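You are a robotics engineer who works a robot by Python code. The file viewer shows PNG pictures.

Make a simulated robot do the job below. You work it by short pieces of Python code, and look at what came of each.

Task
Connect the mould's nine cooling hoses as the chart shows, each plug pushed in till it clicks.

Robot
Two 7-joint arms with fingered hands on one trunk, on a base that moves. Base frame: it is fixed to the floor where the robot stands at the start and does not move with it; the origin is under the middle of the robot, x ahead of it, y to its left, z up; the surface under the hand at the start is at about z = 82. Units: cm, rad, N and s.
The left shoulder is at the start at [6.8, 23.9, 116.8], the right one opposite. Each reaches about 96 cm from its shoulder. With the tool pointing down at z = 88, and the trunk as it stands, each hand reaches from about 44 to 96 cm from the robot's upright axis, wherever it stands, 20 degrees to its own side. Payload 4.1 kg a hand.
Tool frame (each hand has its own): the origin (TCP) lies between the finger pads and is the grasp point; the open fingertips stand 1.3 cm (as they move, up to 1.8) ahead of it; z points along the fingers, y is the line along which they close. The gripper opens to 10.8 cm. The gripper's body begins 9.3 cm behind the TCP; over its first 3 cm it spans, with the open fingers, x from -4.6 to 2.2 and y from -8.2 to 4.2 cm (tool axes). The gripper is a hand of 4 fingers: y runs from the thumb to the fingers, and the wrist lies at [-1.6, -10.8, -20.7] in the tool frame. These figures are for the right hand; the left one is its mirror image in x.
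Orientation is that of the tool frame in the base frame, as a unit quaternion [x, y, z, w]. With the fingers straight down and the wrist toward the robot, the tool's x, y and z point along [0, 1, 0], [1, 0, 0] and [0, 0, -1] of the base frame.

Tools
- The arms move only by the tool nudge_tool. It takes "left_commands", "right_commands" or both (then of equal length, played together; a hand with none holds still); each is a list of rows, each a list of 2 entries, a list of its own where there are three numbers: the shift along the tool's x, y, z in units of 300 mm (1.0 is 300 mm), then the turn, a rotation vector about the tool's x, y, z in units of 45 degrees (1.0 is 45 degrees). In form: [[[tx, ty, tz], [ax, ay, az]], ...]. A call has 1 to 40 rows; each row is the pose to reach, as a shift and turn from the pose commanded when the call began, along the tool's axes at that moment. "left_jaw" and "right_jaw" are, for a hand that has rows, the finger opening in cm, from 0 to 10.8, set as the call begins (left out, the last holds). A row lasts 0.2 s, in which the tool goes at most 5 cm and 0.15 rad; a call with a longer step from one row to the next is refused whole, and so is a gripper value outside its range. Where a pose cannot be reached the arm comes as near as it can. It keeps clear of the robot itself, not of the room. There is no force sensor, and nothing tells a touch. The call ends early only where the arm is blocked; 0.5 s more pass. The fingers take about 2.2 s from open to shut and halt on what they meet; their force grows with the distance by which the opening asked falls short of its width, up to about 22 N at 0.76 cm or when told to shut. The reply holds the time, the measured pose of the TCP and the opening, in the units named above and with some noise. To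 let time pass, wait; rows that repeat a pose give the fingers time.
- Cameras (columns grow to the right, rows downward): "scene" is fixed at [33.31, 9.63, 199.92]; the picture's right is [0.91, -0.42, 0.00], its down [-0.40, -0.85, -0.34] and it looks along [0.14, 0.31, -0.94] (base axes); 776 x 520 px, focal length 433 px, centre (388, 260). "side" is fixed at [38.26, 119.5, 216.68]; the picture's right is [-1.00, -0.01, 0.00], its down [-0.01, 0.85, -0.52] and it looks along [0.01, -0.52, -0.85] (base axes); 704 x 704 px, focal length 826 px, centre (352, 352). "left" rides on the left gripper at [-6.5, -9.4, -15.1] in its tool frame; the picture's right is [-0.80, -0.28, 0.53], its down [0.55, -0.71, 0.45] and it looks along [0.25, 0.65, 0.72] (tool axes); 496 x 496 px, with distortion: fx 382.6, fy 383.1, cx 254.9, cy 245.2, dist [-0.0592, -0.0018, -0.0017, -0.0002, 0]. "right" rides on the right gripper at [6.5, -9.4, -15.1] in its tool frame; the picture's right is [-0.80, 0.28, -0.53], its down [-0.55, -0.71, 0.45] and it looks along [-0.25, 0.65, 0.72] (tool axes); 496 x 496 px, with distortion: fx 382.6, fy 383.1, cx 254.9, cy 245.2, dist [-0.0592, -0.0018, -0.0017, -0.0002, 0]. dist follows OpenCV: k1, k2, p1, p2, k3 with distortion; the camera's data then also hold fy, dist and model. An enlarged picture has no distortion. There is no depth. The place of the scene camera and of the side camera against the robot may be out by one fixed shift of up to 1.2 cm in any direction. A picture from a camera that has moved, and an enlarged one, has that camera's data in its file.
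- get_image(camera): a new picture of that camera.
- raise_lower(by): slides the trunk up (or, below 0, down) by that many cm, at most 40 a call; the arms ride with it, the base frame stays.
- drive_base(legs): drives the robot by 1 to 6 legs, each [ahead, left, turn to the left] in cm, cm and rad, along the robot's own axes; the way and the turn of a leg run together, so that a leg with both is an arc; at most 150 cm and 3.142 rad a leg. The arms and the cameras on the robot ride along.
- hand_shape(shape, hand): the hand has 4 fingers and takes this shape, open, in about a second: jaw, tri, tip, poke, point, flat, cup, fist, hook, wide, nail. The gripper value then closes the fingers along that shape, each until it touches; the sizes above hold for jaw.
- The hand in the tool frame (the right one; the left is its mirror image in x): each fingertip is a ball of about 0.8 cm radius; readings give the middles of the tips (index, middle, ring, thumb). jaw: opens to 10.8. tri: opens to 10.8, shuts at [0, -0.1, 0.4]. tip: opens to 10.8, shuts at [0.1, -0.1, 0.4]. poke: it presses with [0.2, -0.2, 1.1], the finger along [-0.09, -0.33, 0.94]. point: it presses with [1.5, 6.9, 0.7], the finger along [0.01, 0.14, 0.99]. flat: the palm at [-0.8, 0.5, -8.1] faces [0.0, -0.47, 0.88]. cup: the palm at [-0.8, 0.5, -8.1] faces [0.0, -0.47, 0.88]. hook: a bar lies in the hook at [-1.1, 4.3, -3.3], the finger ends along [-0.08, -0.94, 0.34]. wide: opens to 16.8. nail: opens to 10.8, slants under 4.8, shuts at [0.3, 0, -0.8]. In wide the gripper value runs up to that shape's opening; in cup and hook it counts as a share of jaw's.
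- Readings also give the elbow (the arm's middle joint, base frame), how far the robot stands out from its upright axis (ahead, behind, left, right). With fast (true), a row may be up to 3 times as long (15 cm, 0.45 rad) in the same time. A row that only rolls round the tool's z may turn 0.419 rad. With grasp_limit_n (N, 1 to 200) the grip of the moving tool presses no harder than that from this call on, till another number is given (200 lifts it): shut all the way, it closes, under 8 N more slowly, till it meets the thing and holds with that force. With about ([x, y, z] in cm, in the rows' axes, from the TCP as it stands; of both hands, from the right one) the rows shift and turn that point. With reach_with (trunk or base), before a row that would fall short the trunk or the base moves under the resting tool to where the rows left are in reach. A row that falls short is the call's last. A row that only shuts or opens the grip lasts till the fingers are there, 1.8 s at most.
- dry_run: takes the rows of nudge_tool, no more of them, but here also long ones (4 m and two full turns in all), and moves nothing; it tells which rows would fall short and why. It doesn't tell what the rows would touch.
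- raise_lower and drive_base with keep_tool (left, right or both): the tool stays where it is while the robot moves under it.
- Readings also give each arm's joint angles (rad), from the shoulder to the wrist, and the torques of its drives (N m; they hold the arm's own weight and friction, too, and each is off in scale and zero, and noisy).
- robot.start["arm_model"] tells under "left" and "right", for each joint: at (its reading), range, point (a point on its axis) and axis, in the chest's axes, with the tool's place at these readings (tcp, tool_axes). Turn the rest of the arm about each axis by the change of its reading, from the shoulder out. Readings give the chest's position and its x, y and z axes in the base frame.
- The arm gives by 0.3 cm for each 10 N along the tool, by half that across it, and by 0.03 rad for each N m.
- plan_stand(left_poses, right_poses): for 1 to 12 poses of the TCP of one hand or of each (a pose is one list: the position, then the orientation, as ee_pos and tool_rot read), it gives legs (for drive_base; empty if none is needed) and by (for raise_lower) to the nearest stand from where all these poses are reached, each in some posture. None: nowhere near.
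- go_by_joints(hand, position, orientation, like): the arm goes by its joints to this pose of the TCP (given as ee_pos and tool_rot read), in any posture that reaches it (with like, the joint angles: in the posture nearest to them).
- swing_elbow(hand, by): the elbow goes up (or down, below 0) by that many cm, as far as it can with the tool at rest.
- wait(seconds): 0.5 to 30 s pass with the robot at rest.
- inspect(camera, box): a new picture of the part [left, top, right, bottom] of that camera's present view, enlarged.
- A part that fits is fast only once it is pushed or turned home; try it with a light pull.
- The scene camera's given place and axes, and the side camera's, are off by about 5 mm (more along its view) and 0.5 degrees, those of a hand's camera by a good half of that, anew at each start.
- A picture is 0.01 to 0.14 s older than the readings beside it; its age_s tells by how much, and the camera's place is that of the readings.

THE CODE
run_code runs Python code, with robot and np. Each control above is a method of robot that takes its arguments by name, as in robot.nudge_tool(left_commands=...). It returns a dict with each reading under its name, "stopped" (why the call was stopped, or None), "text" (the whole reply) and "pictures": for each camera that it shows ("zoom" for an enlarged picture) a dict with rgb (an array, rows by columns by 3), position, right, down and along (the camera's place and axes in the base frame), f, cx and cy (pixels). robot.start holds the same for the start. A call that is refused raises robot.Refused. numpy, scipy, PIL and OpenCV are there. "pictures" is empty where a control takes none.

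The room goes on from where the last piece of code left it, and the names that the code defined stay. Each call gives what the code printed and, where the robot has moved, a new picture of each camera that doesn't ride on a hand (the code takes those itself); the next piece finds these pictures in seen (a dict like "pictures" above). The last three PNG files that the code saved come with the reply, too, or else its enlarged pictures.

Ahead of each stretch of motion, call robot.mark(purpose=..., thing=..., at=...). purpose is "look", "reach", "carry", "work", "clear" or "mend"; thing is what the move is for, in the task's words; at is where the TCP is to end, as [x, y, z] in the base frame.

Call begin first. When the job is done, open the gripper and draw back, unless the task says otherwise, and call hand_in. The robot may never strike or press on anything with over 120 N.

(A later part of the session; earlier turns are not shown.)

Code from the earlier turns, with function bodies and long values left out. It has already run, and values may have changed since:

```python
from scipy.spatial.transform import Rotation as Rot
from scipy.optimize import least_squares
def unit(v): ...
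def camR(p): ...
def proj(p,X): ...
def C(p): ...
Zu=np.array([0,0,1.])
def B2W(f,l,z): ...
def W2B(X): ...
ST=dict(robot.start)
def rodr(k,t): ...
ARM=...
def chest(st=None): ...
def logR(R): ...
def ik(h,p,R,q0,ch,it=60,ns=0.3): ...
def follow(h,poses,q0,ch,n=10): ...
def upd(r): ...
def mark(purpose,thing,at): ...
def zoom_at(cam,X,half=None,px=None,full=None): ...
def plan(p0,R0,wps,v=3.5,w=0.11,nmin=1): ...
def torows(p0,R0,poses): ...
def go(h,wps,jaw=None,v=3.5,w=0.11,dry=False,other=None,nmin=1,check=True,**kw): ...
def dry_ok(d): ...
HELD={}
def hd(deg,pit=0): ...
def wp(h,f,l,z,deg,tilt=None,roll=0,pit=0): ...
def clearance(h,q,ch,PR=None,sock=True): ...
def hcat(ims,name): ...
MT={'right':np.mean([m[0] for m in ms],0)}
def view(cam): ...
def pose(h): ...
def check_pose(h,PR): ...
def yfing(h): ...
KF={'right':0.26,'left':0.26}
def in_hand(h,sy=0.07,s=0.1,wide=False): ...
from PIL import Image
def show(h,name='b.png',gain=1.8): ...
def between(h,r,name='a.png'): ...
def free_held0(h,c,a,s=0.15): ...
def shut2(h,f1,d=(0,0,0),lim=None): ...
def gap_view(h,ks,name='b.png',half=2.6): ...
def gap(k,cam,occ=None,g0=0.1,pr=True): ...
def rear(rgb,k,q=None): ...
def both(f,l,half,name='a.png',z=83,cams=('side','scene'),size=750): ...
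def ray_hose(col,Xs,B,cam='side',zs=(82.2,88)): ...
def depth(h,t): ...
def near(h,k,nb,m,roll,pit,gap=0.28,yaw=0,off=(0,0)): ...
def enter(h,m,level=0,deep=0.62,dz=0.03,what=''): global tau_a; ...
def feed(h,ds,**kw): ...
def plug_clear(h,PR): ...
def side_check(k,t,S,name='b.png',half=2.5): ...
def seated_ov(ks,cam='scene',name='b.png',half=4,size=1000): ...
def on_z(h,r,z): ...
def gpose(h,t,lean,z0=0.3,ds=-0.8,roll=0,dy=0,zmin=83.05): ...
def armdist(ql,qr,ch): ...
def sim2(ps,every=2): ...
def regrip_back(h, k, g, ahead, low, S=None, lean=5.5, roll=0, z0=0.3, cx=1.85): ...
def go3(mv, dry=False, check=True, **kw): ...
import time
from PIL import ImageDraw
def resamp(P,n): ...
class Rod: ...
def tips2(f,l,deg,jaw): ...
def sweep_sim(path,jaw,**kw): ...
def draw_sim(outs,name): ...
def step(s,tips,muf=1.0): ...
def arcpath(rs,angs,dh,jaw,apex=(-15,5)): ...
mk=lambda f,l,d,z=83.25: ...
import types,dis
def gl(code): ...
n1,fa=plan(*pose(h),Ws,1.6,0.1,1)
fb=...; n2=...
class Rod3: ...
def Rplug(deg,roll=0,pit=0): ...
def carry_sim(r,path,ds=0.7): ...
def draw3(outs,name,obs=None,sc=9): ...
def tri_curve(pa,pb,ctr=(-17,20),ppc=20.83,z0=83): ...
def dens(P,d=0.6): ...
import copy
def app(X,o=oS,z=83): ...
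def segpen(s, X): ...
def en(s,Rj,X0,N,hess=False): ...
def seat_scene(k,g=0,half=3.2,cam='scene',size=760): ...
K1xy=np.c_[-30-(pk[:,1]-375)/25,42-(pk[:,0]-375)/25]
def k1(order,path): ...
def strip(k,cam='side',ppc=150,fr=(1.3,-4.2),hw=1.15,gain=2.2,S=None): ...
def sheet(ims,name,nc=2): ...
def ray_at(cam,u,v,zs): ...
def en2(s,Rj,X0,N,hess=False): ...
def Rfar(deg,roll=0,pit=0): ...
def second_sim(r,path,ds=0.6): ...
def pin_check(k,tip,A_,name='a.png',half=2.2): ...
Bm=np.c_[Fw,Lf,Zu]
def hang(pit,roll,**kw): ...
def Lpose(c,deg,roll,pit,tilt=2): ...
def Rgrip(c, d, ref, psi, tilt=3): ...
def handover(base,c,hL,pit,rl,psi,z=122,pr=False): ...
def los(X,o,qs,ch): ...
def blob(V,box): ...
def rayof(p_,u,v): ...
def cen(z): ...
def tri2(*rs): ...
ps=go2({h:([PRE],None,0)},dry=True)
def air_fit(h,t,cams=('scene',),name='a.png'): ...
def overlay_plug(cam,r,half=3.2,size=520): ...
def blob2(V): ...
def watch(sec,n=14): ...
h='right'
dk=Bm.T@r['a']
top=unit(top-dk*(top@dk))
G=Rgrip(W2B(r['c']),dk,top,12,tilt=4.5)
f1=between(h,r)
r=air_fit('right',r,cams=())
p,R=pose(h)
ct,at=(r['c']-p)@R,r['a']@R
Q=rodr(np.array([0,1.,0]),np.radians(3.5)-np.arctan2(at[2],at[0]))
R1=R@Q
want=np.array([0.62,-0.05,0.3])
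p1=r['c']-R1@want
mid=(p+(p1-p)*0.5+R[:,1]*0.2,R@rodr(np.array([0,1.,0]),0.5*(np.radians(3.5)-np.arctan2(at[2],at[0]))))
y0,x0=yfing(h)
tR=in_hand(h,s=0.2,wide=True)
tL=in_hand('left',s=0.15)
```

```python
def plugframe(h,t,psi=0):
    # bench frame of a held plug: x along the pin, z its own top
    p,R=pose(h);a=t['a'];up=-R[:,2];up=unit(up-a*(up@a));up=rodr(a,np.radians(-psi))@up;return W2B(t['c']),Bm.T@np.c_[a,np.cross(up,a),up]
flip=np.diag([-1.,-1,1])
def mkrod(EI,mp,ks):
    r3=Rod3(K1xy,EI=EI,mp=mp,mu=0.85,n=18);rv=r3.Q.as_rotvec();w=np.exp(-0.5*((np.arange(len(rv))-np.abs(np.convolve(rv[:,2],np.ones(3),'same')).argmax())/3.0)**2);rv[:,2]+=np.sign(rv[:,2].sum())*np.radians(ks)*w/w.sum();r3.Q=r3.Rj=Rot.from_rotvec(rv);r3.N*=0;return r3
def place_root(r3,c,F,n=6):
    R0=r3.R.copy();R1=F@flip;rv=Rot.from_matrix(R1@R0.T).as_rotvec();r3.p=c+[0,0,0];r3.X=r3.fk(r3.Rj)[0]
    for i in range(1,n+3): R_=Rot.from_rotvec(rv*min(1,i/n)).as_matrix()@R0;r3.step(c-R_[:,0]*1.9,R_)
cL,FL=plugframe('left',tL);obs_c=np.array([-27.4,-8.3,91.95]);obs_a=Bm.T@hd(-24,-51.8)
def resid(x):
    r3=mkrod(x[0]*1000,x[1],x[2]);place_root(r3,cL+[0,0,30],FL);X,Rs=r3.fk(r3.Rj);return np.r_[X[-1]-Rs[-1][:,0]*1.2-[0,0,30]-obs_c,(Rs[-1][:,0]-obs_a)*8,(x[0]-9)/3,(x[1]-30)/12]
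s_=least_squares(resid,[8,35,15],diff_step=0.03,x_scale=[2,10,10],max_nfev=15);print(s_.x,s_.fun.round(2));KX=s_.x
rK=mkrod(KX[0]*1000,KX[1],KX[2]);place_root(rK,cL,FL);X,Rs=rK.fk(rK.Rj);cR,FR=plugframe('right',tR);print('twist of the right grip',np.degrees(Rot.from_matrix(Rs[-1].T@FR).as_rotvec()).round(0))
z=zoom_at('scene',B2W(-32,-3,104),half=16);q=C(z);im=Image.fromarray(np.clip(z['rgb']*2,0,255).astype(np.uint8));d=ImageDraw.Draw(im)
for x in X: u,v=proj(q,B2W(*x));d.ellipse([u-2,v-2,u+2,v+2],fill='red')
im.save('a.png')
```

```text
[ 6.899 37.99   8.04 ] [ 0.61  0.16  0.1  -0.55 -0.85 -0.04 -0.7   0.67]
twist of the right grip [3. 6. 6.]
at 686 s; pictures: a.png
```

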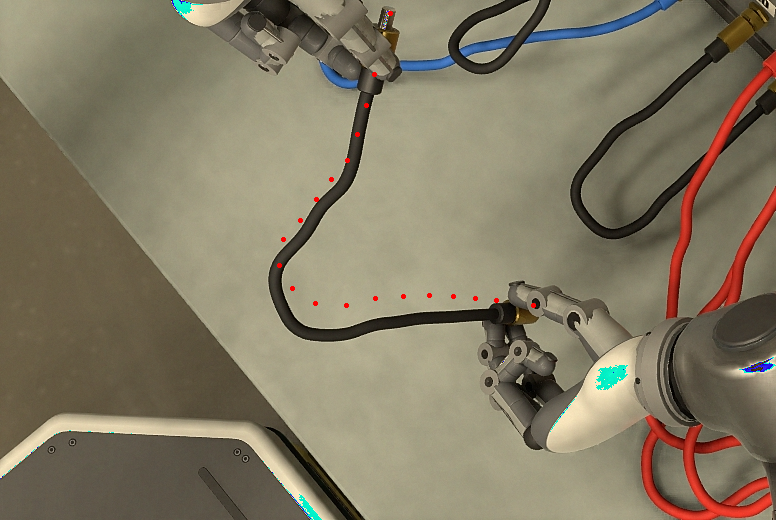

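```python
def toolpose(h,c,F,H=None):
    # tool pose that puts the held plug at c with frame F (bench)
    ct,at=HELD[h] if H is None else H;up=unit(np.array([0,0,-1.])-at*(-at[2]));Ft=np.c_[at,np.cross(up,at),up];R=Bm@F@Ft.T;return B2W(*c)-R@ct,R
def Fr(deg,roll=0,pit=0): return Rot.from_euler('ZYX',[deg,-pit,roll],degrees=True).as_matrix()   # roll>0: top leans to the right
def two(r3,cl,Fl,cr,Frr,n=6):
    X,Rs=r3.fk(r3.Rj);c0=r3.p+r3.R[:,0]*1.9;R0=r3.R.copy();e0=X[-1].copy();E0=Rs[-1].copy();R1=Fl@flip;e1=np.array(cr)+Frr[:,0]*1.2
    ra=Rot.from_matrix(R1@R0.T).as_rotvec();rb=Rot.from_matrix(Frr@E0.T).as_rotvec()
    for i in range(1,n+3):
        s_=min(1,i/n);R_=Rot.from_rotvec(ra*s_).as_matrix()@R0;r3.pin=(e0+(e1-e0)*s_,Rot.from_rotvec(rb*s_).as_matrix()@E0);r3.step(c0+(np.array(cl)-c0)*s_-R_[:,0]*1.9,R_)
    X,Rs=r3.fk(r3.Rj);Mp=-20000*Rot.from_matrix(Rs[-1]@r3.pin[1].T).as_rotvec();Fp=-200*(X[-1]-r3.pin[0]);g=np.c_[0*r3.w,0*r3.w,-r3.w]
    ML=Mp+np.cross(X[-1]-cl,Fp)+np.cross(X-cl,g).sum(0);MR=-(Mp+np.cross(X[-1]-cr,Fp))
    return X,Fl.T@ML,Frr.T@MR,Fp     # moments from the hose on the plugs, in plug axes (y<0: nose up)
HL0=(np.array([-0.68,-0.15,0.33]),unit(np.array([-1,0,0.07])));ch=chest();qL=np.array(ST['left_joint angles']);qR=np.array(ST['right_joint angles'])
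print('now',[np.round(x) for x in two(copy.deepcopy(rK),cL,FL,cR,FR)[1:]])
res=[]
for hL in(-15,0,15):
    for off in((-2,-16,7),(-4,-19,6),(-6,-17,4.5),(2,-18,8)):
        for dh,rl,pt in((-25,50,-10),(-25,70,0),(-40,60,0),(-10,60,0),(-25,50,10)):
            cl=np.array([-31,10,82.95]);Fl=Fr(hL);cr=cl+Fl@np.array(off,float);Frr=Fr(hL+dh,rl,pt)
            PL=toolpose('left',cl,Fl,HL0);PR=toolpose('right',cr,Frr);ql,el,ml,_,_=follow('left',[PL],qL,ch,5);qr,er,mr,_,_=follow('right',[PR],qR,ch,5)
            ad=armdist(ql,qr,ch);cc=min(v[1] for v in clearance('right',qr,ch,sock=False).values())
            if max(el,er)<0.01 and ad[0]>2.5 and min(ml,mr)>0.15:
                X,ML,MR,Fp=two(copy.deepcopy(rK),cl+[0,0,20],Fl,cr+[0,0,20],Frr);print(hL,off,dh,rl,pt,'mg %.2f %.2f'%(ml,mr),ad,cc,'ML',ML.round(0),'MR',MR.round(0),'low',(X[:,2].min()-20).round(1),plug_clear('right',PR))
```

```text
now [array([ 284., -264., -433.]), array([ -16., -125., -205.]), array([-10., -10.,  -6.])]
-15 (-2, -16, 7) -25 50 -10 mg 0.55 0.21 (3.1, 'wrist', 'j7') 6.4 ML [-49. 344. 458.] MR [-208. -800.  272.] low 83.0 {}
-15 (2, -18, 8) -25 50 -10 mg 0.55 0.28 (5.0, 'wrist', 'j7') 7.4 ML [-65. 467. 843.] MR [-201. -762.  361.] low 83.0 {}
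-15 (2, -18, 8) -10 60 0 mg 0.55 0.18 (7.4, 'wrist', 'hand') 6.1 ML [-57. 346. 982.] MR [-216. -922.  162.] low 83.0 {}
0 (-2, -16, 7) -25 50 -10 mg 0.53 0.38 (3.3, 'wrist', 'j7') 6.4 ML [-49. 344. 458.] MR [-208. -800.  272.] low 83.0 {}
0 (-2, -16, 7) -25 70 0 mg 0.53 0.19 (6.7, 'wrist', 'j7') 4.1 ML [-24. 238. 468.] MR [-261. -582.  429.] low 83.0 {}
0 (-2, -16, 7) -40 60 0 mg 0.53 0.15 (3.0, 'fore', 'j7') 5.1 ML [-29. 244. 362.] MR [-225. -312.  508.] low 83.0 {}
0 (-2, -16, 7) -10 60 0 mg 0.53 0.32 (6.0, 'wrist', 'j7') 5.1 ML [-37. 226. 598.] MR [-228. -952.  131.] low 83.0 {}
0 (-4, -19, 6) -25 50 -10 mg 0.53 0.32 (6.5, 'wrist', 'j7') 5.4 ML [-45. 283. 648.] MR [ -178. -1026.     6.] low 83.0 {}
0 (-4, -19, 6) -25 70 0 mg 0.53 0.15 (10.0, 'wrist', 'hand') 3.1 ML [-29. 173. 653.] MR [-235. -885.  247.] low 82.7 {}
0 (-4, -19, 6) -10 60 0 mg 0.53 0.28 (9.1, 'wrist', 'hand') 4.1 ML [-38. 169. 782.] MR [ -200. -1240.  -103.] low 82.8 {}
0 (-6, -17, 4.5) -25 50 -10 mg 0.53 0.28 (5.2, 'fore', 'j7') 3.9 ML [-25. 184. 376.] MR [-180. -963.  -62.] low 83.0 {}
0 (-6, -17, 4.5) -10 60 0 mg 0.53 0.23 (8.0, 'fore', 'j7') 2.6 ML [-20.  70. 505.] MR [ -206. -1174.  -153.] low 82.0 {}
0 (2, -18, 8) -25 50 -10 mg 0.53 0.48 (4.9, 'wrist', 'j7') 7.4 ML [-65. 467. 843.] MR [-201. -762.  361.] low 83.0 {}
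0 (2, -18, 8) -25 70 0 mg 0.53 0.31 (7.9, 'wrist', 'hand') 5.1 ML [-45. 352. 856.] MR [-249. -503.  471.] low 83.0 {}
0 (2, -18, 8) -40 60 0 mg 0.53 0.26 (4.3, 'wrist', 'j7') 6.1 ML [-47. 361. 751.] MR [-215. -209.  579.] low 83.0 {}
0 (2, -18, 8) -10 60 0 mg 0.53 0.44 (7.0, 'wrist', 'hand') 6.1 ML [-56. 346. 982.] MR [-217. -922.  162.] low 83.0 {}
0 (2, -18, 8) -25 50 10 mg 0.53 0.28 (3.5, 'wrist', 'j7') 6.7 ML [-48. 246. 885.] MR [-171. -460.  124.] low 83.0 {}
15 (-2, -16, 7) -25 50 -10 mg 0.51 0.57 (3.3, 'wrist', 'j7') 6.4 ML [-49. 344. 458.] MR [-208. -800.  272.] low 83.0 {}
15 (-2, -16, 7) -25 70 0 mg 0.51 0.47 (7.0, 'wrist', 'hand') 4.1 ML [-24. 238. 468.] MR [-261. -582.  429.] low 83.0 {}
15 (-2, -16, 7) -40 60 0 mg 0.51 0.36 (3.5, 'wrist', 'j7') 5.1 ML [-29. 244. 363.] MR [-225. -312.  509.] low 83.0 {}
15 (-2, -16, 7) -10 60 0 mg 0.51 0.55 (5.9, 'wrist', 'hand') 5.1 ML [-37. 226. 598.] MR [-228. -953.  131.] low 83.0 {}
15 (-2, -16, 7) -25 50 10 mg 0.51 0.35 (2.7, 'wrist', 'j7') 5.7 ML [-32. 126. 500.] MR [-180. -540.   86.] low 82.7 {}
15 (-4, -19, 6) -25 50 -10 mg 0.51 0.54 (6.7, 'wrist', 'j7') 5.4 ML [-45. 284. 648.] MR [ -178. -1026.     6.] low 83.0 {}
15 (-4, -19, 6) -25 70 0 mg 0.51 0.47 (10.2, 'wrist', 'hand') 3.1 ML [-29. 173. 652.] MR [-235. -885.  247.] low 82.7 {}
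15 (-4, -19, 6) -40 60 0 mg 0.51 0.33 (7.0, 'fore', 'j7') 4.1 ML [-29. 174. 552.] MR [-201. -571.  289.] low 83.0 {}
15 (-4, -19, 6) -10 60 0 mg 0.51 0.53 (9.2, 'wrist', 'hand') 4.1 ML [-42. 171. 780.] MR [ -201. -1240.  -102.] low 82.8 {}
15 (-4, -19, 6) -25 50 10 mg 0.51 0.31 (6.0, 'fore', 'j7') 4.7 ML [-35.  66. 681.] MR [-162. -779. -180.] low 82.0 {}
15 (-6, -17, 4.5) -25 50 -10 mg 0.51 0.48 (5.5, 'wrist', 'j7') 3.9 ML [-27. 185. 375.] MR [-178. -965.  -62.] low 83.0 {}
15 (-6, -17, 4.5) -25 70 0 mg 0.51 0.41 (9.7, 'fore', 'j7') 1.6 ML [ -6.  76. 380.] MR [-239. -864.  183.] low 81.8 {}
15 (-6, -17, 4.5) -40 60 0 mg 0.51 0.27 (6.0, 'fore', 'j7') 2.6 ML [ -8.  74. 277.] MR [-202. -568.  223.] low 82.1 {}
15 (-6, -17, 4.5) -10 60 0 mg 0.51 0.48 (8.5, 'wrist', 'j7') 2.6 ML [-19.  70. 506.] MR [ -206. -1174.  -153.] low 82.0 {}
15 (-6, -17, 4.5) -25 50 10 mg 0.51 0.25 (4.7, 'fore', 'j7') 3.2 ML [-16. -39. 406.] MR [-164. -758. -216.] low 81.0 {}
15 (2, -18, 8) -25 50 -10 mg 0.51 0.69 (4.6, 'wrist', 'j7') 7.4 ML [-65. 467. 844.] MR [-201. -762.  361.] low 83.0 {}
15 (2, -18, 8) -25 70 0 mg 0.51 0.59 (7.4, 'wrist', 'hand') 5.1 ML [-45. 352. 856.] MR [-249. -503.  471.] low 83.0 {}
15 (2, -18, 8) -40 60 0 mg 0.51 0.49 (4.4, 'wrist', 'j7') 6.1 ML [-47. 361. 751.] MR [-215. -209.  579.] low 83.0 {}
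15 (2, -18, 8) -10 60 0 mg 0.51 0.68 (6.5, 'wrist', 'hand') 6.1 ML [-56. 346. 983.] MR [-216. -922.  162.] low 83.0 {'h5': 2.4}
15 (2, -18, 8) -25 50 10 mg 0.51 0.48 (3.6, 'wrist', 'j7') 6.7 ML [-48. 246. 885.] MR [-171. -460.  124.] low 83.0 {}
at 686 s; pictures: none, as the robot has not moved
```

```python
class Warm:
    def __init__(s): s.r=copy.deepcopy(rK);s.first=True;s.ql=qL.copy();s.qr=qR.copy()
    def ev(s,cl,Fl,cr,Frr,HLx,ch):
        PL=toolpose('left',cl,Fl,HLx);PR=toolpose('right',cr,Frr)
        if s.first: s.ql=follow('left',[PL],s.ql,ch,6)[0];s.qr=follow('right',[PR],s.qr,ch,6)[0]
        ql,el,ml,_=ik('left',*PL,s.ql,ch,16);qr,er,mr,_=ik('right',*PR,s.qr,ch,16)
        r3=copy.deepcopy(s.r);X,ML,MR,Fp=two(r3,cl+[0,0,20],Fl,cr+[0,0,20],Frr,n=6 if s.first else 1)
        if s.first: s.r=r3;s.first=False
        ad=armdist(ql,qr,ch);cc=min(v[1] for v in clearance('right',qr,ch,sock=False).values());pc=min(list(plug_clear('right',PR).values())+[2.5])
        return dict(X=X-[0,0,20],ML=ML,MR=MR,Fp=Fp,ml=ml,mr=mr,e=max(el,er),ad=ad,cc=cc,pc=pc,PL=PL,PR=PR,ql=ql,qr=qr)
def unp(x):
    cl=np.array([x[0],x[1],82.95]);return cl,Fr(x[2]),cl+x[3:6],Fr(x[6],x[7],x[8])
wm=Warm()
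def cost(x,pr=False):
    o=wm.ev(*unp(x),HL0,ch);h_=lambda v:max(0,v)**2
    c=(o['ML'][2]/150)**2+h_(-o['ML'][1]/150)+(o['ML'][1]/400)**2+(o['MR'][1]/150)**2+(np.linalg.norm(o['Fp'][:2])/25)**2+h_((3.5-o['ad'][0])/0.7)+h_((0.35-min(o['ml'],o['mr']))/0.08)+h_((3.5-o['cc'])/0.7)+h_((2.5-o['pc'])/0.4)+(o['e']/0.01)**2+h_((82.2-o['X'][:,2].min())/1.0)+((x[0]+32)/3)**2+((x[1]-8)/6)**2
    if pr: print(x.round(1),round(c,2),{k_:(np.round(v_,2).tolist() if k_!='ad' else v_) for k_,v_ in o.items() if k_ not in('X','PL','PR')})
    return c
x=np.array([-32,8,25,0,-16,7,-30,60,0.]);sg=np.array([1.5,3,10,2.5,1.5,1.5,10,10,8]);rng=np.random.default_rng(0);t0=time.time();cost(x,True)
for it in range(14):
    Xs=x+sg*rng.standard_normal((36,9));cs=np.array([cost(v) for v in Xs]);el_=Xs[np.argsort(cs)[:8]];sg=0.6*sg+0.4*np.sqrt(((el_-x)**2).mean(0));x=el_.mean(0)
    if it%3==1: wm.first=True;cost(x,True)
    if time.time()-t0>150: break
xB=x.copy();cost(xB,True);print(time.time()-t0)
```

```text
[-32.   8.  25.   0. -16.   7. -30.  60.   0.] 9.68 {'ML': [-30.09, 184.39, -33.5], 'MR': [-231.17, -295.72, 571.39], 'Fp': [-0.24, 1.0, 91.45], 'ml': 0.5, 'mr': 0.22, 'e': 0.0, 'ad': (2.3, 'wrist', 'j7'), 'cc': 5.1, 'pc': 2.5, 'ql': [1.64, 0.25, -1.98, 1.47, -1.28, 1.51, 0.3], 'qr': [1.42, 1.14, -1.77, 2.29, -2.14, 0.8, 0.67]}
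[-30.3   7.6  33.    2.1 -16.7   5.6 -33.   68.9  -6.3] 1.61 {'ML': [-5.77, 186.9, -76.8], 'MR': [-254.51, -63.84, 736.69], 'Fp': [7.95, 11.24, 91.37], 'ml': 0.48, 'mr': 0.38, 'e': 0.0, 'ad': (4.6, 'wrist', 'j7'), 'cc': 3.1, 'pc': 2.5, 'ql': [1.61, 0.26, -1.96, 1.37, -1.22, 1.53, 0.32], 'qr': [1.1, 1.24, -1.52, 2.14, -1.99, 0.62, 0.36]}
[-30.6   8.   33.8   2.9 -17.4   6.6 -32.7  73.1  -0.7] 0.86 {'ML': [-13.57, 177.64, 39.68], 'MR': [-251.86, -16.87, 713.23], 'Fp': [12.59, 4.96, 92.53], 'ml': 0.48, 'mr': 0.33, 'e': 0.0, 'ad': (5.3, 'wrist', 'j7'), 'cc': 3.5, 'pc': 2.5, 'ql': [1.61, 0.27, -1.96, 1.39, -1.22, 1.53, 0.34], 'qr': [0.89, 1.25, -1.26, 2.19, -2.14, 0.7, 0.35]}
[-31.3   8.7  36.4   3.3 -18.    6.8 -33.6  72.6  -7.5] 0.98 {'ML': [-22.2, 257.55, 29.18], 'MR': [-268.2, -56.85, 811.75], 'Fp': [12.95, 5.28, 97.87], 'ml': 0.49, 'mr': 0.37, 'e': 0.0, 'ad': (6.1, 'wrist', 'j7'), 'cc': 4.0, 'pc': 2.5, 'ql': [1.6, 0.29, -1.96, 1.41, -1.21, 1.52, 0.38], 'qr': [0.83, 1.25, -1.19, 2.14, -1.94, 0.7, 0.23]}
[-31.2   8.2  41.6   3.9 -18.2   7.1 -32.6  74.4  -4.4] 0.66 {'ML': [-20.78, 231.2, -11.88], 'MR': [-258.65, -22.7, 799.88], 'Fp': [9.55, 6.73, 96.23], 'ml': 0.48, 'mr': 0.38, 'e': 0.0, 'ad': (6.4, 'wrist', 'j7'), 'cc': 4.0, 'pc': 2.5, 'ql': [1.58, 0.29, -1.94, 1.38, -1.17, 1.52, 0.42], 'qr': [0.75, 1.25, -1.11, 2.14, -1.97, 0.7, 0.17]}
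[-31.2   7.7  44.5   4.8 -18.    7.1 -30.7  74.2  -3. ] 0.61 {'ML': [-23.5, 208.51, -14.46], 'MR': [-257.2, 3.52, 788.54], 'Fp': [9.76, 8.33, 95.12], 'ml': 0.48, 'mr': 0.41, 'e': 0.0, 'ad': (6.5, 'wrist', 'j7'), 'cc': 4.0, 'pc': 2.5, 'ql': [1.58, 0.29, -1.94, 1.36, -1.15, 1.52, 0.45], 'qr': [0.73, 1.25, -1.07, 2.1, -1.93, 0.71, 0.06]}
[-31.2   7.7  44.5   4.8 -18.    7.1 -30.7  74.2  -3. ] 0.61 {'ML': [-23.5, 208.51, -14.46], 'MR': [-257.2, 3.52, 788.54], 'Fp': [9.76, 8.33, 95.12], 'ml': 0.48, 'mr': 0.41, 'e': 0.0, 'ad': (6.5, 'wrist', 'j7'), 'cc': 4.0, 'pc': 2.5, 'ql': [1.58, 0.29, -1.94, 1.36, -1.15, 1.52, 0.45], 'qr': [0.73, 1.25, -1.07, 2.1, -1.93, 0.71, 0.06]}
24.159319639205933
at 686 s; pictures: none, as the robot has not moved
```

```python
def frame_of(h,P_,H=None):
    ct,at=HELD[h] if H is None else H;p,R=P_;up=unit(np.array([0,0,-1.])-at*(-at[2]));return W2B(p+R@ct),Bm.T@R@np.c_[at,np.cross(up,at),up]
def loads(ps,r3,every=1,HL=None,lift=0):
    n=len(list(ps.values())[0])
    for i in range(n):
        cl,Fl=frame_of('left',ps['left'][i] if 'left' in ps else pose('left'),HL);cr,Frr=frame_of('right',ps['right'][i] if 'right' in ps else pose('right'))
        X,ML,MR,Fp=two(r3,cl+[0,0,lift],Fl,cr+[0,0,lift],Frr,n=3 if i else 6)
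        if i%every==0 or i==n-1: print(i,'L',cl.round(0),ML.round(0),'R',cr.round(0),MR.round(0),'F',Fp.round(0),'low',(X[:,2].min()-lift).round(1),'min f',X[:,0].min().round(0))
    return X
xB=np.array([-31.3,8.2,37,3.5,-17.8,6.9,-32.5,73,-4]);o=wm.ev(*unp(xB),HL0,ch);cost(xB,True)
PLb=(o['PL'][0].copy(),o['PL'][1]);PLb[0][2]=83.2;PRb=o['PR'];print(W2B(PLb[0]),W2B(PRb[0]))
WL=[wp('left',-28.5,6.5,101,26,tilt=3,roll=-20),(PLb[0]+Zu*6,PLb[1]),(PLb[0]+Zu*2.2,PLb[1])]
n1,fa=plan(*pose('left'),WL,3.4,0.1,1);psL=fa(n1);n2,fb=plan(*WL[-1],[PLb],0.6,0.1,1);psL+=fb(n2)
psR=plan(*pose('right'),[PRb],3,0.1,1)[1](n1);psR+=[psR[-1]]*n2;ps=dict(left=psL,right=psR)
print(robot.dry_run(left_commands=torows(*pose('left'),psL),right_commands=torows(*pose('right'),psR))['text'][:80]);sim2(ps,2);loads(ps,copy.deepcopy(rK),2)
print([plug_clear('right',P_) for P_ in psR[::2]],[plug_clear('left',P_) for P_ in psL[::2]])
```

```text
[-31.3   8.2  37.    3.5 -17.8   6.9 -32.5  73.   -4. ] 0.76 {'ML': [-20.28, 221.94, 31.74], 'MR': [-260.03, -32.66, 771.38], 'Fp': [12.6, 5.54, 95.61], 'ml': 0.48, 'mr': 0.36, 'e': 0.0, 'ad': (5.9, 'wrist', 'j7'), 'cc': 3.9, 'pc': 2.5, 'ql': [1.6, 0.28, -1.95, 1.4, -1.2, 1.52, 0.38], 'qr': [0.72, 1.23, -1.06, 2.15, -2.0, 0.77, 0.18]}
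[-31.95    7.898  83.2  ] [-28.483  -9.355  89.729]
Traceback (most recent call last):
  File "code389", line 13, in <module>
    n1,fa=plan(*pose('left'),WL,3.4,0.1,1);psL=fa(n1);n2,fb=plan(*WL[-1],[PLb],0.6,0.1,1);psL+=fb(n2)
                ~~~~^^^^^^^^
  File "code49", line 18, in pose
    V=view(h);R=Rot.from_matrix(camR(V)).as_matrix()@MR[h].T;return V['position']-R@MT[h],R
                                                     ~~^^^
IndexError: only integers, slices (`:`), ellipsis (`...`), numpy.newaxis (`None`) and integer or boolean arrays are valid indices
at 686 s; pictures: none, as the robot has not moved
```

```python
MR={}
for h_,F_,t_ in(('left',FL,tL),('right',FR,tR)):
    ct,at=t_['H'];up=unit(np.array([0,0,-1.])-at*(-at[2]));Rt=Bm@F_@np.c_[at,np.cross(up,at),up].T
    MR[h_]=Rt.T@Rot.from_matrix(camR(view(h_))).as_matrix();print(h_,MR[h_].round(4).T,MT[h_])
    p,R=pose(h_);print('  plug back',np.abs(p+R@ct-t_['c']).max(),'vs reading',p-np.array(ST[h_+'_ee_pos']),logR(R@Rot.from_quat(ST[h_+'_tool_rot']).as_matrix().T))
used={}
for k_,v_ in list(globals().items()):
    if isinstance(v_,types.FunctionType) and v_.__code__.co_filename.startswith('code'):
        for g_ in gl(v_.__code__):
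            if g_ in globals() and not isinstance(globals()[g_],(types.FunctionType,types.ModuleType,type)): used.setdefault(g_,[]).append(k_)
for g_,fs in sorted(used.items()): v_=globals()[g_];print(g_,type(v_).__name__,getattr(v_,'shape',''),fs[:4])
```

```text
left [[-0.797 -0.281  0.535]
 [ 0.549 -0.706  0.447]
 [ 0.252  0.65   0.717]] [ -6.663  -9.262 -15.104]
  plug back 7.105427357601002e-15 vs reading [ 0.217 -0.212  0.028] [-0.001 -0.004 -0.002]
right [[-0.798  0.284 -0.532]
 [-0.55  -0.706  0.447]
 [-0.248  0.649  0.719]] [  6.494  -9.314 -15.266]
  plug back 7.105427357601002e-15 vs reading [-0.043  0.148  0.018] [-0.001  0.001  0.001]
AP ndarray (2,) ['arc']
ARM dict  ['fk', 'ik', 'best_ik']
B1xy ndarray (24, 2) ['sweep_sim', 'draw_sim']
BIAS float  ['held', 'debias']
BOX dict  ['clearance', 'find_look']
Bm ndarray (3, 3) ['Lpose', 'Rgrip', 'plugframe', 'toolpose']
CAL dict  ['cor', 'bundle']
CAMS list  ['bundle']
DONE dict  ['plug_clear']
DS float  ['grab']
Dm ndarray (3, 3) ['Lpose', 'Rgrip']
FL ndarray (3, 3) ['resid']
Fw ndarray (3,) ['B2W', 'W2B', 'topmap', 'bundle']
G tuple  ['bundle']
GAPS list  ['gap']
HELD dict  ['measure_held', 'insert_pose', 'grab', 'offs']
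HG dict  ['handover']
HL0 tuple  ['cost']
HOSES dict  ['plug_clear']
K1xy ndarray (16, 2) ['k1', 'hang', 'mkrod']
KF dict  ['held', 'ureport', 'in_hand', 'take']
KP dict  ['k1', 'hang']
LOG list  ['zoom', 'upd', 'view', 'zoom_at']
Lf ndarray (3,) ['B2W', 'W2B', 'topmap', 'rect']
MR dict  ['pose', 'look_pose']
MT dict  ['pose', 'look_pose']
OB3 ndarray (297, 4) ['k1']
ORG ndarray (3,) ['B2W', 'W2B', 'topmap']
P0 dict  ['zoom_at', 'bundle', 'ray_hose', 'tri_curve']
PC list  ['fine_plug', 'fit_dims']
PD dict  ['fit_plug', 'draw_plug', 'see_plug', 'fit_held']
PDF dict  ['locate', 'fit_held', 'locate2']
PLN list  ['fine_plug', 'fit_dims']
PLUGD ndarray (8,) ['fine_plug', 'plug_ov', 'fit_dims']
POBS list  ['add_plug', 'bundle']
PTS dict  ['add_plug', 'bundle']
RING float  ['find_mouth']
Rr ndarray (3, 3) ['arc']
SCHED list  ['fine_plug', 'fine_sock', 'fit_dims', 'gap']
SHIFT ndarray (3,) ['bundle']
SK dict  ['add_sockets', 'bundle', 'insert_pose', 'clearance']
SOBS list  ['add_sockets', 'bundle']
SOCKD ndarray (4,) ['fine_sock', 'gap', 'side_check']
ST dict  ['chest', 'upd', 'drive_to', 'go']
STOPC dict  ['bundle', 'with_stop']
TILT float64 () ['grasp_pose', 'wp', 'insert_pose', 'shut']
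TIPC ndarray (3,) ['tipc']
TIPL float  ['insert_pose', 'rel', 'target', 'feed']
VC dict  ['view']
YAW float64 () ['chestB', 'hd', 'drive_to', 'bundle']
ZP float64 () ['bundle', 'locate', 'from_px', 'locate2']
Zu ndarray (3,) ['B2W', 'topmap', 'gripR', 'chestB']
cL ndarray (3,) ['resid']
cc float  ['T_']
ch tuple  ['cost']
flip ndarray (3, 3) ['place_root', 'two']
h str  ['mk']
o0 ndarray (2,) ['T0']
obs_a ndarray (3,) ['resid']
obs_c ndarray (3,) ['resid']
off tuple  ['mk']
q dict  ['T0']
qL0 ndarray (7,) ['handover']
qR0 ndarray (7,) ['handover']
qS dict  ['rear']
robot Robot <function Robot.__getattr__.<locals>.call at 0x7f8ce25a9940> ['zoom', 'drive_to', 'mark', 'view']
rs RandomState  ['best_ik']
sc ndarray (2,) ['T0']
tau_a ndarray (7,) ['feed']
u float64 () ['arc']
wm Warm  ['cost']
at 686 s; pictures: none, as the robot has not moved
```

```python
MR_keep={k_:v_.copy() for k_,v_ in MR.items()}
n1,fa=plan(*pose('left'),WL,3.4,0.1,1);psL=fa(n1);n2,fb=plan(*WL[-1],[PLb],0.6,0.1,1);psL+=fb(n2)
psR=plan(*pose('right'),[PRb],3,0.1,1)[1](n1);psR+=[psR[-1]]*n2;ps=dict(left=psL,right=psR)
print(n1,n2,robot.dry_run(left_commands=torows(*pose('left'),psL),right_commands=torows(*pose('right'),psR))['text'][:80]);sim2(ps,2);loads(ps,copy.deepcopy(rK),2)
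print([plug_clear('right',P_) for P_ in psR[::2]],[plug_clear('left',P_) for P_ in psL[::2]])
```

```text
12 6 every row is in reach
left fingertips at the last pose, as now bent (base frame)
0  left [-25.9   3.5 115.1] e0.00 mg0.50 hand:('plate', 28.0) right [-27.9  -8.3  92.4] e0.00 mg0.44 hand:('bench', 8.0) (24.9, 'hand', 'j7')
2  left [-26.8   4.9 109.4] e0.00 mg0.49 hand:('plate', 27.4) right [-28.   -8.5  91.9] e0.00 mg0.43 hand:('bench', 7.4) (23.3, 'hand', 'wrist')
4  left [-28.    6.2 103.1] e0.00 mg0.48 hand:('bench', 21.7) right [-28.1  -8.7  91.4] e0.00 mg0.40 hand:('bench', 6.8) (20.7, 'hand', 'j7')
6  left [-29.7   7.1  97.2] e0.00 mg0.44 hand:('bench', 16.4) right [-28.3  -8.9  90.8] e0.00 mg0.32 hand:('bench', 6.1) (16.7, 'wrist', 'wrist')
8  left [-31.7   7.8  91.7] e0.00 mg0.39 hand:('bench', 11.3) right [-28.4  -9.1  90.3] e0.00 mg0.14 hand:('bench', 5.0) (10.6, 'fore', 'wrist')
10  left [-32.    7.9  86.5] e0.00 mg0.39 hand:('bench', 6.3) right [-28.5  -9.3  89.8] e0.06 mg0.03 hand:('bench', 4.7) (6.3, 'wrist', 'wrist')
12  left [-32.    7.9  85.2] e0.00 mg0.40 hand:('bench', 5.0) right [-28.5  -9.4  89.7] e0.00 mg0.03 hand:('bench', 3.9) (6.6, 'wrist', 'wrist')
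14  left [-32.    7.9  84.2] e0.00 mg0.41 hand:('bench', 4.1) right [-28.5  -9.4  89.7] e0.00 mg0.03 hand:('bench', 3.9) (6.4, 'wrist', 'wrist')
16  left [-32.    7.9  83.4] e0.00 mg0.42 hand:('bench', 3.2) right [-28.5  -9.4  89.7] e0.00 mg0.03 hand:('bench', 3.9) (6.2, 'wrist', 'j7')
17  left [-32.    7.9  83.2] e0.00 mg0.42 hand:('bench', 3.0) right [-28.5  -9.4  89.7] e0.00 mg0.03 hand:('bench', 3.9) (6.1, 'wrist', 'j7')
0 L [-25.   4. 115.] [ 277. -199. -398.] R [-27.  -8.  92.] [ -33. -145. -164.] F [-11.  -9.   4.] low 91.0 min f -38.0
2 L [-26.   5. 110.] [ 228.   33. -306.] R [-27.  -9.  92.] [ -96. -235.   20.] F [-15.  -2.  38.] low 90.6 min f -40.0
4 L [-27.   6. 103.] [ 150.  181. -257.] R [-27.  -9.  91.] [-151. -330.  259.] F [-17.   3.  62.] low 90.2 min f -42.0
6 L [-29.   7.  97.] [  76.  212. -134.] R [-28.  -9.  91.] [-186. -362.  539.] F [-9.  1. 78.] low 88.9 min f -43.0
8 L [-31.   8.  92.] [  5. 280.  92.] R [-28.  -9.  90.] [-200. -295.  791.] F [ 7. -4. 97.] low 84.4 min f -43.0
10 L [-31.   8.  86.] [ 36. 327. 256.] R [-28. -10.  90.] [-249. -175.  841.] F [ 21.  -6. 107.] low 82.4 min f -43.0
12 L [-31.   8.  85.] [ 64. 322. 293.] R [-28. -10.  90.] [-264. -146.  818.] F [ 24.  -8. 108.] low 82.4 min f -44.0
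14 L [-31.   8.  84.] [ 47. 332. 246.] R [-28. -10.  90.] [-261. -139.  825.] F [ 21.  -6. 107.] low 82.4 min f -44.0
16 L [-31.   8.  83.] [ 41. 296. 182.] R [-28. -10.  90.] [-265. -124.  803.] F [ 18.  -4. 104.] low 82.1 min f -44.0
17 L [-31.   8.  83.] [ 43. 278. 170.] R [-28. -10.  90.] [-268. -122.  789.] F [ 18.  -4. 103.] low 82.0 min f -44.0
[{}, {}, {}, {}, {}, {}, {}, {}, {}] [{}, {}, {}, {}, {}, {}, {}, {}, {}]
at 686 s; pictures: scene, side
```

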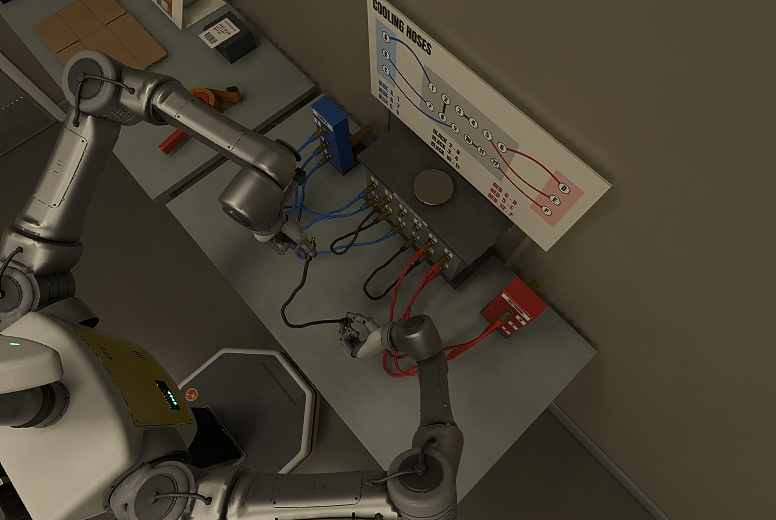

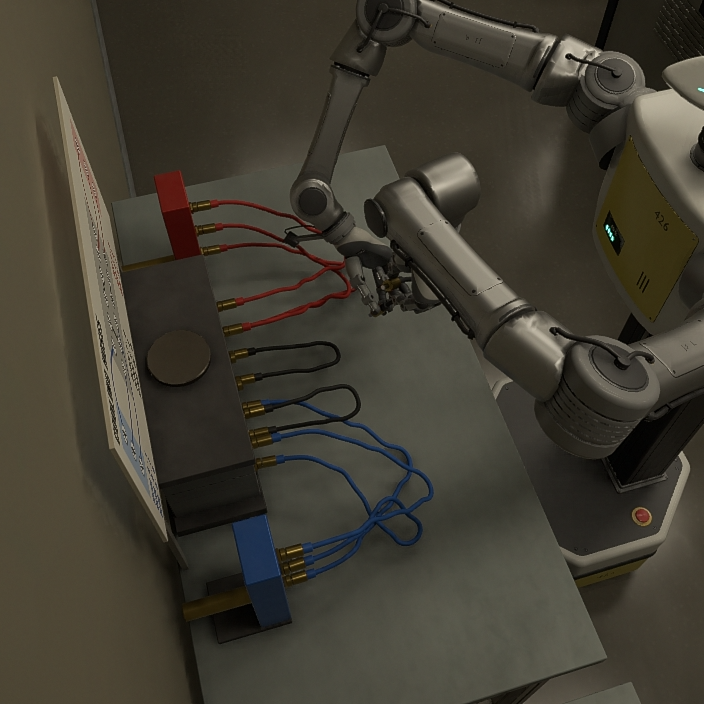

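```python
def minnorm(h,P_):
    q=np.array(ST[h+'_joint angles']);p0,R0=pose(h);rv=logR(P_[1]@R0.T);ms=[]
    for t_ in np.linspace(0,1,7)[1:]: q,e,mg,ps_=ik(h,p0+(P_[0]-p0)*t_,Rot.from_rotvec(rv*t_).as_matrix()@R0,q,ch,12,ns=0.0);ms.append(mg)
    return q,min(ms),W2B(ps_[3])
print(ST['right_joint angles'],minnorm('right',PRb),ARM['right']['rng'].T)
def cost(x,pr=False):
    o=wm.ev(*unp(x),HL0,ch);h_=lambda v:max(0,v)**2;qm,mm,elb=minnorm('right',o['PR'])
    c=(o['ML'][2]/150)**2+h_(-o['ML'][1]/150)+(o['ML'][1]/400)**2+(o['MR'][1]/200)**2+(np.linalg.norm(o['Fp'][:2])/25)**2+h_((o['Fp'][2]-72)/10)+h_((3.5-o['ad'][0])/0.7)+h_((0.25-min(o['ml'],mm))/0.07)+h_((2.0-o['cc'])/0.4)+h_((2.5-o['pc'])/0.4)+(o['e']/0.01)**2+h_((82.2-o['X'][:,2].min())/1.0)+((x[0]+31)/3)**2+((x[1]-8)/6)**2+h_((x[2]-42)/5)
    if pr: print(x.round(1),round(c,2),{k_:(np.round(v_,2).tolist() if k_!='ad' else v_) for k_,v_ in o.items() if k_ not in('X','PL','PR')},qm.round(1),round(mm,2),elb.round(0))
    return c
x=np.array([-31,8,38,4,-17,5,-26,62,-8.]);sg=np.array([1.5,3,6,2,1.5,1,7,8,8]);t0=time.time()
for it in range(16):
    Xs=x+sg*rng.standard_normal((40,9));cs=np.array([cost(v) for v in Xs]);el_=Xs[np.argsort(cs)[:8]];sg=0.6*sg+0.4*np.sqrt(((el_-x)**2).mean(0));x=el_.mean(0)
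    if it%5==0: wm.first=True;cost(x,True)
xB=x.copy();print(time.time()-t0)
```

```text
[1.506, 1.07, -2.124, 1.66, -0.337, 1.052, -0.92] (array([ 1.726,  1.056, -2.536,  2.208, -0.671, -0.372, -0.859]), 0.03, array([-39.449, -41.843, 133.308])) [[-1.152 -0.401 -2.566  0.035 -2.862 -2.007 -3.002]
 [ 2.967  2.566  2.566  2.513  2.862  2.007  3.002]]
[-31.1   6.   38.7   4.4 -16.3   4.8 -25.9  66.7 -11.5] 6.15 {'ML': [-0.84, 213.52, -42.34], 'MR': [-254.75, -89.09, 760.36], 'Fp': [10.48, 11.68, 92.13], 'ml': 0.47, 'mr': 0.56, 'e': 0.0, 'ad': (5.2, 'wrist', 'wrist'), 'cc': 2.7, 'pc': 2.5, 'ql': [1.6, 0.24, -1.94, 1.33, -1.17, 1.54, 0.39], 'qr': [0.79, 1.2, -1.15, 1.96, -1.62, 0.83, -0.21]} [ 1.6  1.1 -2.4  2.  -0.8  0.1 -0.7] 0.18 [-41. -44. 131.]
[-31.   10.   41.4   5.4 -15.8   4.5 -20.6  67.4 -12. ] 4.87 {'ML': [4.29, 204.49, -32.62], 'MR': [-257.13, -105.75, 739.03], 'Fp': [9.28, 10.64, 91.61], 'ml': 0.49, 'mr': 0.63, 'e': 0.0, 'ad': (5.9, 'wrist', 'wrist'), 'cc': 2.3, 'pc': 2.5, 'ql': [1.58, 0.33, -1.95, 1.41, -1.19, 1.52, 0.42], 'qr': [0.86, 1.09, -1.18, 1.89, -1.6, 0.86, -0.26]} [ 1.6  1.  -2.3  1.9 -0.8  0.1 -0.8] 0.26 [-38. -42. 130.]
[-32.3   9.1  43.4   5.7 -16.    4.4 -17.8  70.5 -10.4] 4.6 {'ML': [8.93, 180.82, -26.78], 'MR': [-258.48, -124.64, 703.02], 'Fp': [6.24, 6.31, 90.66], 'ml': 0.5, 'mr': 0.6, 'e': 0.0, 'ad': (7.3, 'wrist', 'wrist'), 'cc': 1.9, 'pc': 2.5, 'ql': [1.57, 0.32, -1.94, 1.43, -1.18, 1.51, 0.48], 'qr': [0.8, 1.13, -1.17, 1.91, -1.57, 0.79, -0.38]} [ 1.5  1.1 -2.3  2.  -0.8  0.1 -0.9] 0.31 [-40. -44. 128.]
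[-31.    9.4  44.    5.8 -16.2   4.5 -18.3  69.6  -7. ] 3.49 {'ML': [7.73, 142.98, -23.69], 'MR': [-246.46, -108.76, 665.65], 'Fp': [6.29, 5.96, 88.25], 'ml': 0.49, 'mr': 0.61, 'e': 0.0, 'ad': (6.2, 'wrist', 'wrist'), 'cc': 1.9, 'pc': 2.5, 'ql': [1.57, 0.33, -1.94, 1.39, -1.17, 1.52, 0.44], 'qr': [0.83, 1.12, -1.18, 1.9, -1.64, 0.79, -0.33]} [ 1.6  1.1 -2.3  2.  -0.8  0.1 -0.8] 0.25 [-39. -43. 129.]
33.94937586784363
at 686 s; pictures: none, as the robot has not moved
```

```python
xB=np.array([-31,9,42,5.2,-16.3,5.2,-20,65,-17.]);wm.first=True;cost(xB,True);o=wm.ev(*unp(xB),HL0,ch)
PLb=(o['PL'][0].copy(),o['PL'][1]);PLb[0][2]=83.2;PRb=o['PR'];print(W2B(PLb[0]),W2B(PRb[0]),W2B(PRb[0]+PRb[1]@[6.5,-9.4,-15.1]))
WL=[wp('left',-28.5,7.2,101,29,tilt=3,roll=-20),(PLb[0]+Zu*6,PLb[1]),(PLb[0]+Zu*2.2,PLb[1])]
n1,fa=plan(*pose('left'),WL,3.4,0.1,1);psL=fa(n1);n2,fb=plan(*WL[-1],[PLb],0.7,0.1,1);psL+=fb(n2)
psR=plan(*pose('right'),[PRb],3,0.1,1)[1](n1);psR+=[psR[-1]]*n2;ps=dict(left=psL,right=psR)
d=robot.dry_run(left_commands=torows(*pose('left'),psL),right_commands=torows(*pose('right'),psR));print(n1,n2,d['text'][:30]);sim2(ps,3);loads(ps,copy.deepcopy(rK),3)
print([plug_clear('right',P_) for P_ in psR[::2]],[plug_clear('left',P_) for P_ in psL[::2]])
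```

```text
[-31.    9.   42.    5.2 -16.3   5.2 -20.   65.  -17. ] 9.05 {'ML': [-13.95, 293.13, -25.69], 'MR': [-267.92, -250.66, 775.23], 'Fp': [7.3, 5.71, 97.97], 'ml': 0.48, 'mr': 0.67, 'e': 0.0, 'ad': (6.5, 'fore', 'j7'), 'cc': 3.5, 'pc': 2.5, 'ql': [1.58, 0.31, -1.94, 1.39, -1.18, 1.52, 0.42], 'qr': [0.88, 1.11, -1.19, 1.84, -1.45, 0.93, -0.36]} [ 1.6  1.1 -2.2  1.9 -0.7  0.3 -0.8] 0.32 [-40. -43. 130.]
[-31.622   8.642  83.2  ] [-26.529  -7.228  88.214] [-21.074 -19.976 101.112]
13 6 every row is in reach
left fin
0  left [-25.9   3.5 115.2] e0.00 mg0.50 hand:('plate', 28.1) right [-27.9  -8.2  92.3] e0.00 mg0.44 hand:('bench', 8.0) (24.9, 'hand', 'j7')
3  left [-27.3   5.9 107.1] e0.00 mg0.49 hand:('bench', 25.4) right [-27.5  -7.9  91.3] e0.00 mg0.44 hand:('bench', 6.8) (22.5, 'hand', 'j7')
6  left [-29.2   7.6  98.6] e0.00 mg0.46 hand:('bench', 17.6) right [-27.1  -7.7  90.1] e0.00 mg0.42 hand:('bench', 5.6) (18.6, 'j7', 'j7')
9  left [-31.5   8.6  91.2] e0.00 mg0.39 hand:('bench', 10.9) right [-26.8  -7.4  89. ] e0.00 mg0.37 hand:('bench', 4.5) (11.2, 'wrist', 'wrist')
12  left [-31.6   8.6  85.4] e0.00 mg0.40 hand:('bench', 5.2) right [-26.5  -7.2  88.2] e0.00 mg0.32 hand:('bench', 3.5) (7.4, 'fore', 'wrist')
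15  left [-31.6   8.6  84.2] e0.00 mg0.42 hand:('bench', 4.1) right [-26.5  -7.2  88.2] e0.00 mg0.32 hand:('bench', 3.5) (7.2, 'fore', 'j7')
18  left [-31.6   8.6  83.2] e0.00 mg0.42 hand:('bench', 3.0) right [-26.5  -7.2  88.2] e0.00 mg0.32 hand:('bench', 3.5) (6.6, 'fore', 'j7')
0 L [-25.   4. 115.] [ 279. -211. -398.] R [-27.  -8.  92.] [ -31. -146. -160.] F [-10.  -9.   3.] low 91.0 min f -38.0
3 L [-26.   6. 107.] [ 205.   88. -251.] R [-27.  -8.  91.] [-115. -288.  132.] F [-13.  -2.  49.] low 89.9 min f -41.0
6 L [-28.   8.  99.] [  98.  253. -149.] R [-26.  -8.  90.] [-178. -417.  472.] F [-11.   0.  77.] low 88.8 min f -42.0
9 L [-31.   9.  91.] [  0. 363.  69.] R [-26.  -7.  89.] [-205. -441.  793.] F [  6.  -3. 100.] low 85.1 min f -43.0
12 L [-31.   9.  85.] [ 16. 472. 235.] R [-26.  -7.  88.] [-251. -412.  892.] F [ 19.  -5. 114.] low 82.4 min f -43.0
15 L [-31.   9.  84.] [ -6. 454. 165.] R [-26.  -7.  88.] [-256. -395.  882.] F [ 15.  -3. 112.] low 82.4 min f -43.0
18 L [-31.   9.  83.] [ 11. 376. 122.] R [-26.  -7.  88.] [-270. -365.  817.] F [ 13.  -3. 107.] low 82.0 min f -43.0
[{}, {}, {}, {}, {}, {}, {}, {}, {}, {}] [{}, {}, {}, {}, {}, {}, {}, {}, {}, {}]
at 686 s; pictures: scene, side
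```

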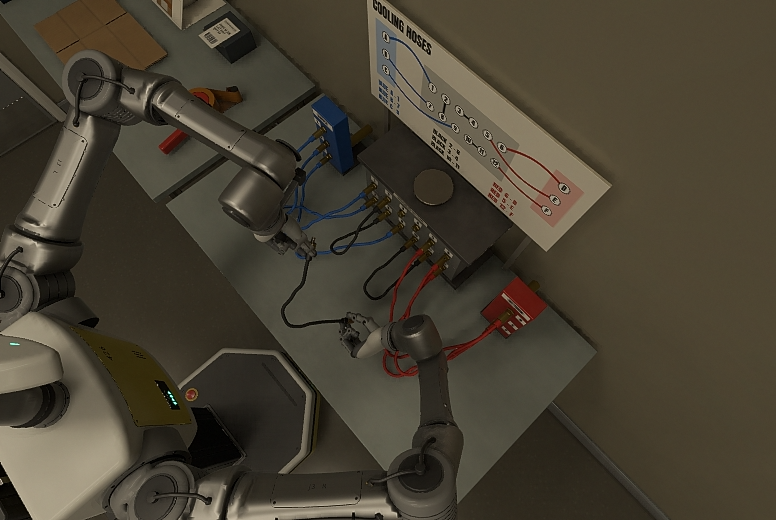

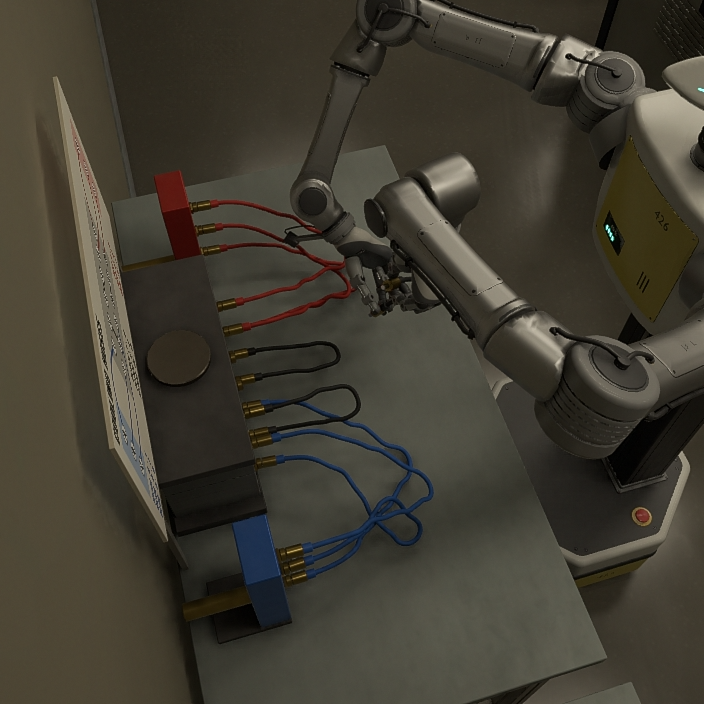

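```python
xB=np.array([-31,9,41,5.0,-16.2,5.2,-23,68,-17.]);wm.first=True;cost(xB,True);o=wm.ev(*unp(xB),HL0,ch)
PLb=(o['PL'][0].copy(),o['PL'][1]);PLb[0][2]=83.2;PRb=o['PR']
WL=[wp('left',-28.5,7.2,101,28,tilt=3,roll=-20),(PLb[0]+Zu*6,PLb[1]),(PLb[0]+Zu*2.2,PLb[1])]
n1,fa=plan(*pose('left'),WL,3.4,0.1,1);psL=fa(n1);n2,fb=plan(*WL[-1],[PLb],0.7,0.1,1);psL+=fb(n2)
psR=plan(*pose('right'),[PRb],3,0.1,1)[1](n1);psR+=[psR[-1]]*n2
a_=dict(left_commands=torows(*pose('left'),psL),right_commands=torows(*pose('right'),psR));assert dry_ok(robot.dry_run(**a_))
mark('mend','level the black plug that turned in the left fingers, on the bench',PLb[0])
upd(robot.nudge_tool(**a_));print([W2B(pose(k_)[0]) for k_ in('left','right')],ST['left_fingertips'],ST['right_fingertips'],ST['right_joint angles'])
zl=zoom_at('left',pose('left')[0]+pose('left')[1]@[-0.9,0,0.2],half=3.5);tR=in_hand('right');depth('right',tR)
hcat([Image.fromarray(np.clip(zl['rgb']*1.8,0,255).astype(np.uint8)),tR['ov']],'a.png')
```

```text
[-31.    9.   41.    5.  -16.2   5.2 -23.   68.  -17. ] 8.41 {'ML': [-13.97, 292.9, -39.43], 'MR': [-282.42, -148.43, 823.15], 'Fp': [9.51, 10.47, 98.27], 'ml': 0.48, 'mr': 0.63, 'e': 0.0, 'ad': (6.6, 'fore', 'j7'), 'cc': 3.2, 'pc': 2.5, 'ql': [1.58, 0.31, -1.95, 1.39, -1.19, 1.52, 0.41], 'qr': [0.85, 1.13, -1.19, 1.88, -1.48, 0.85, -0.3]} [ 1.5  1.1 -2.2  2.  -0.7  0.2 -0.8] 0.33 [-40. -44. 129.]
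[array([-31.825,   8.686,  83.575]), array([-26.832,  -7.209,  88.316])] [[-0.9, 1.16, 0.4], [0.83, 1.06, 0.19], [2.72, -0.54, -7.11], [-0.03, -1.37, 0.21]] [[0.98, 1.0, 0.42], [-0.85, 1.03, 0.38], [-2.74, -0.37, -7.13], [-0.04, -1.76, 0.26]] [1.536, 1.121, -2.225, 1.955, -0.754, 0.248, -0.806]
  t 690.4 held q 0.78 K 0.26 w 0.81  in tool: c [ 0.699 -0.211  0.265] tilt 3.4 yaw -3.7 | bench [-26.062  -7.233  88.218] hd -22.2 pitch -13.2
  tips below the axis [0.138 0.207 0.039] [[0.98, 1.0, 0.42], [-0.85, 1.03, 0.38], [-0.04, -1.76, 0.26]]
at 690 s; pictures: scene, side, a.png
```

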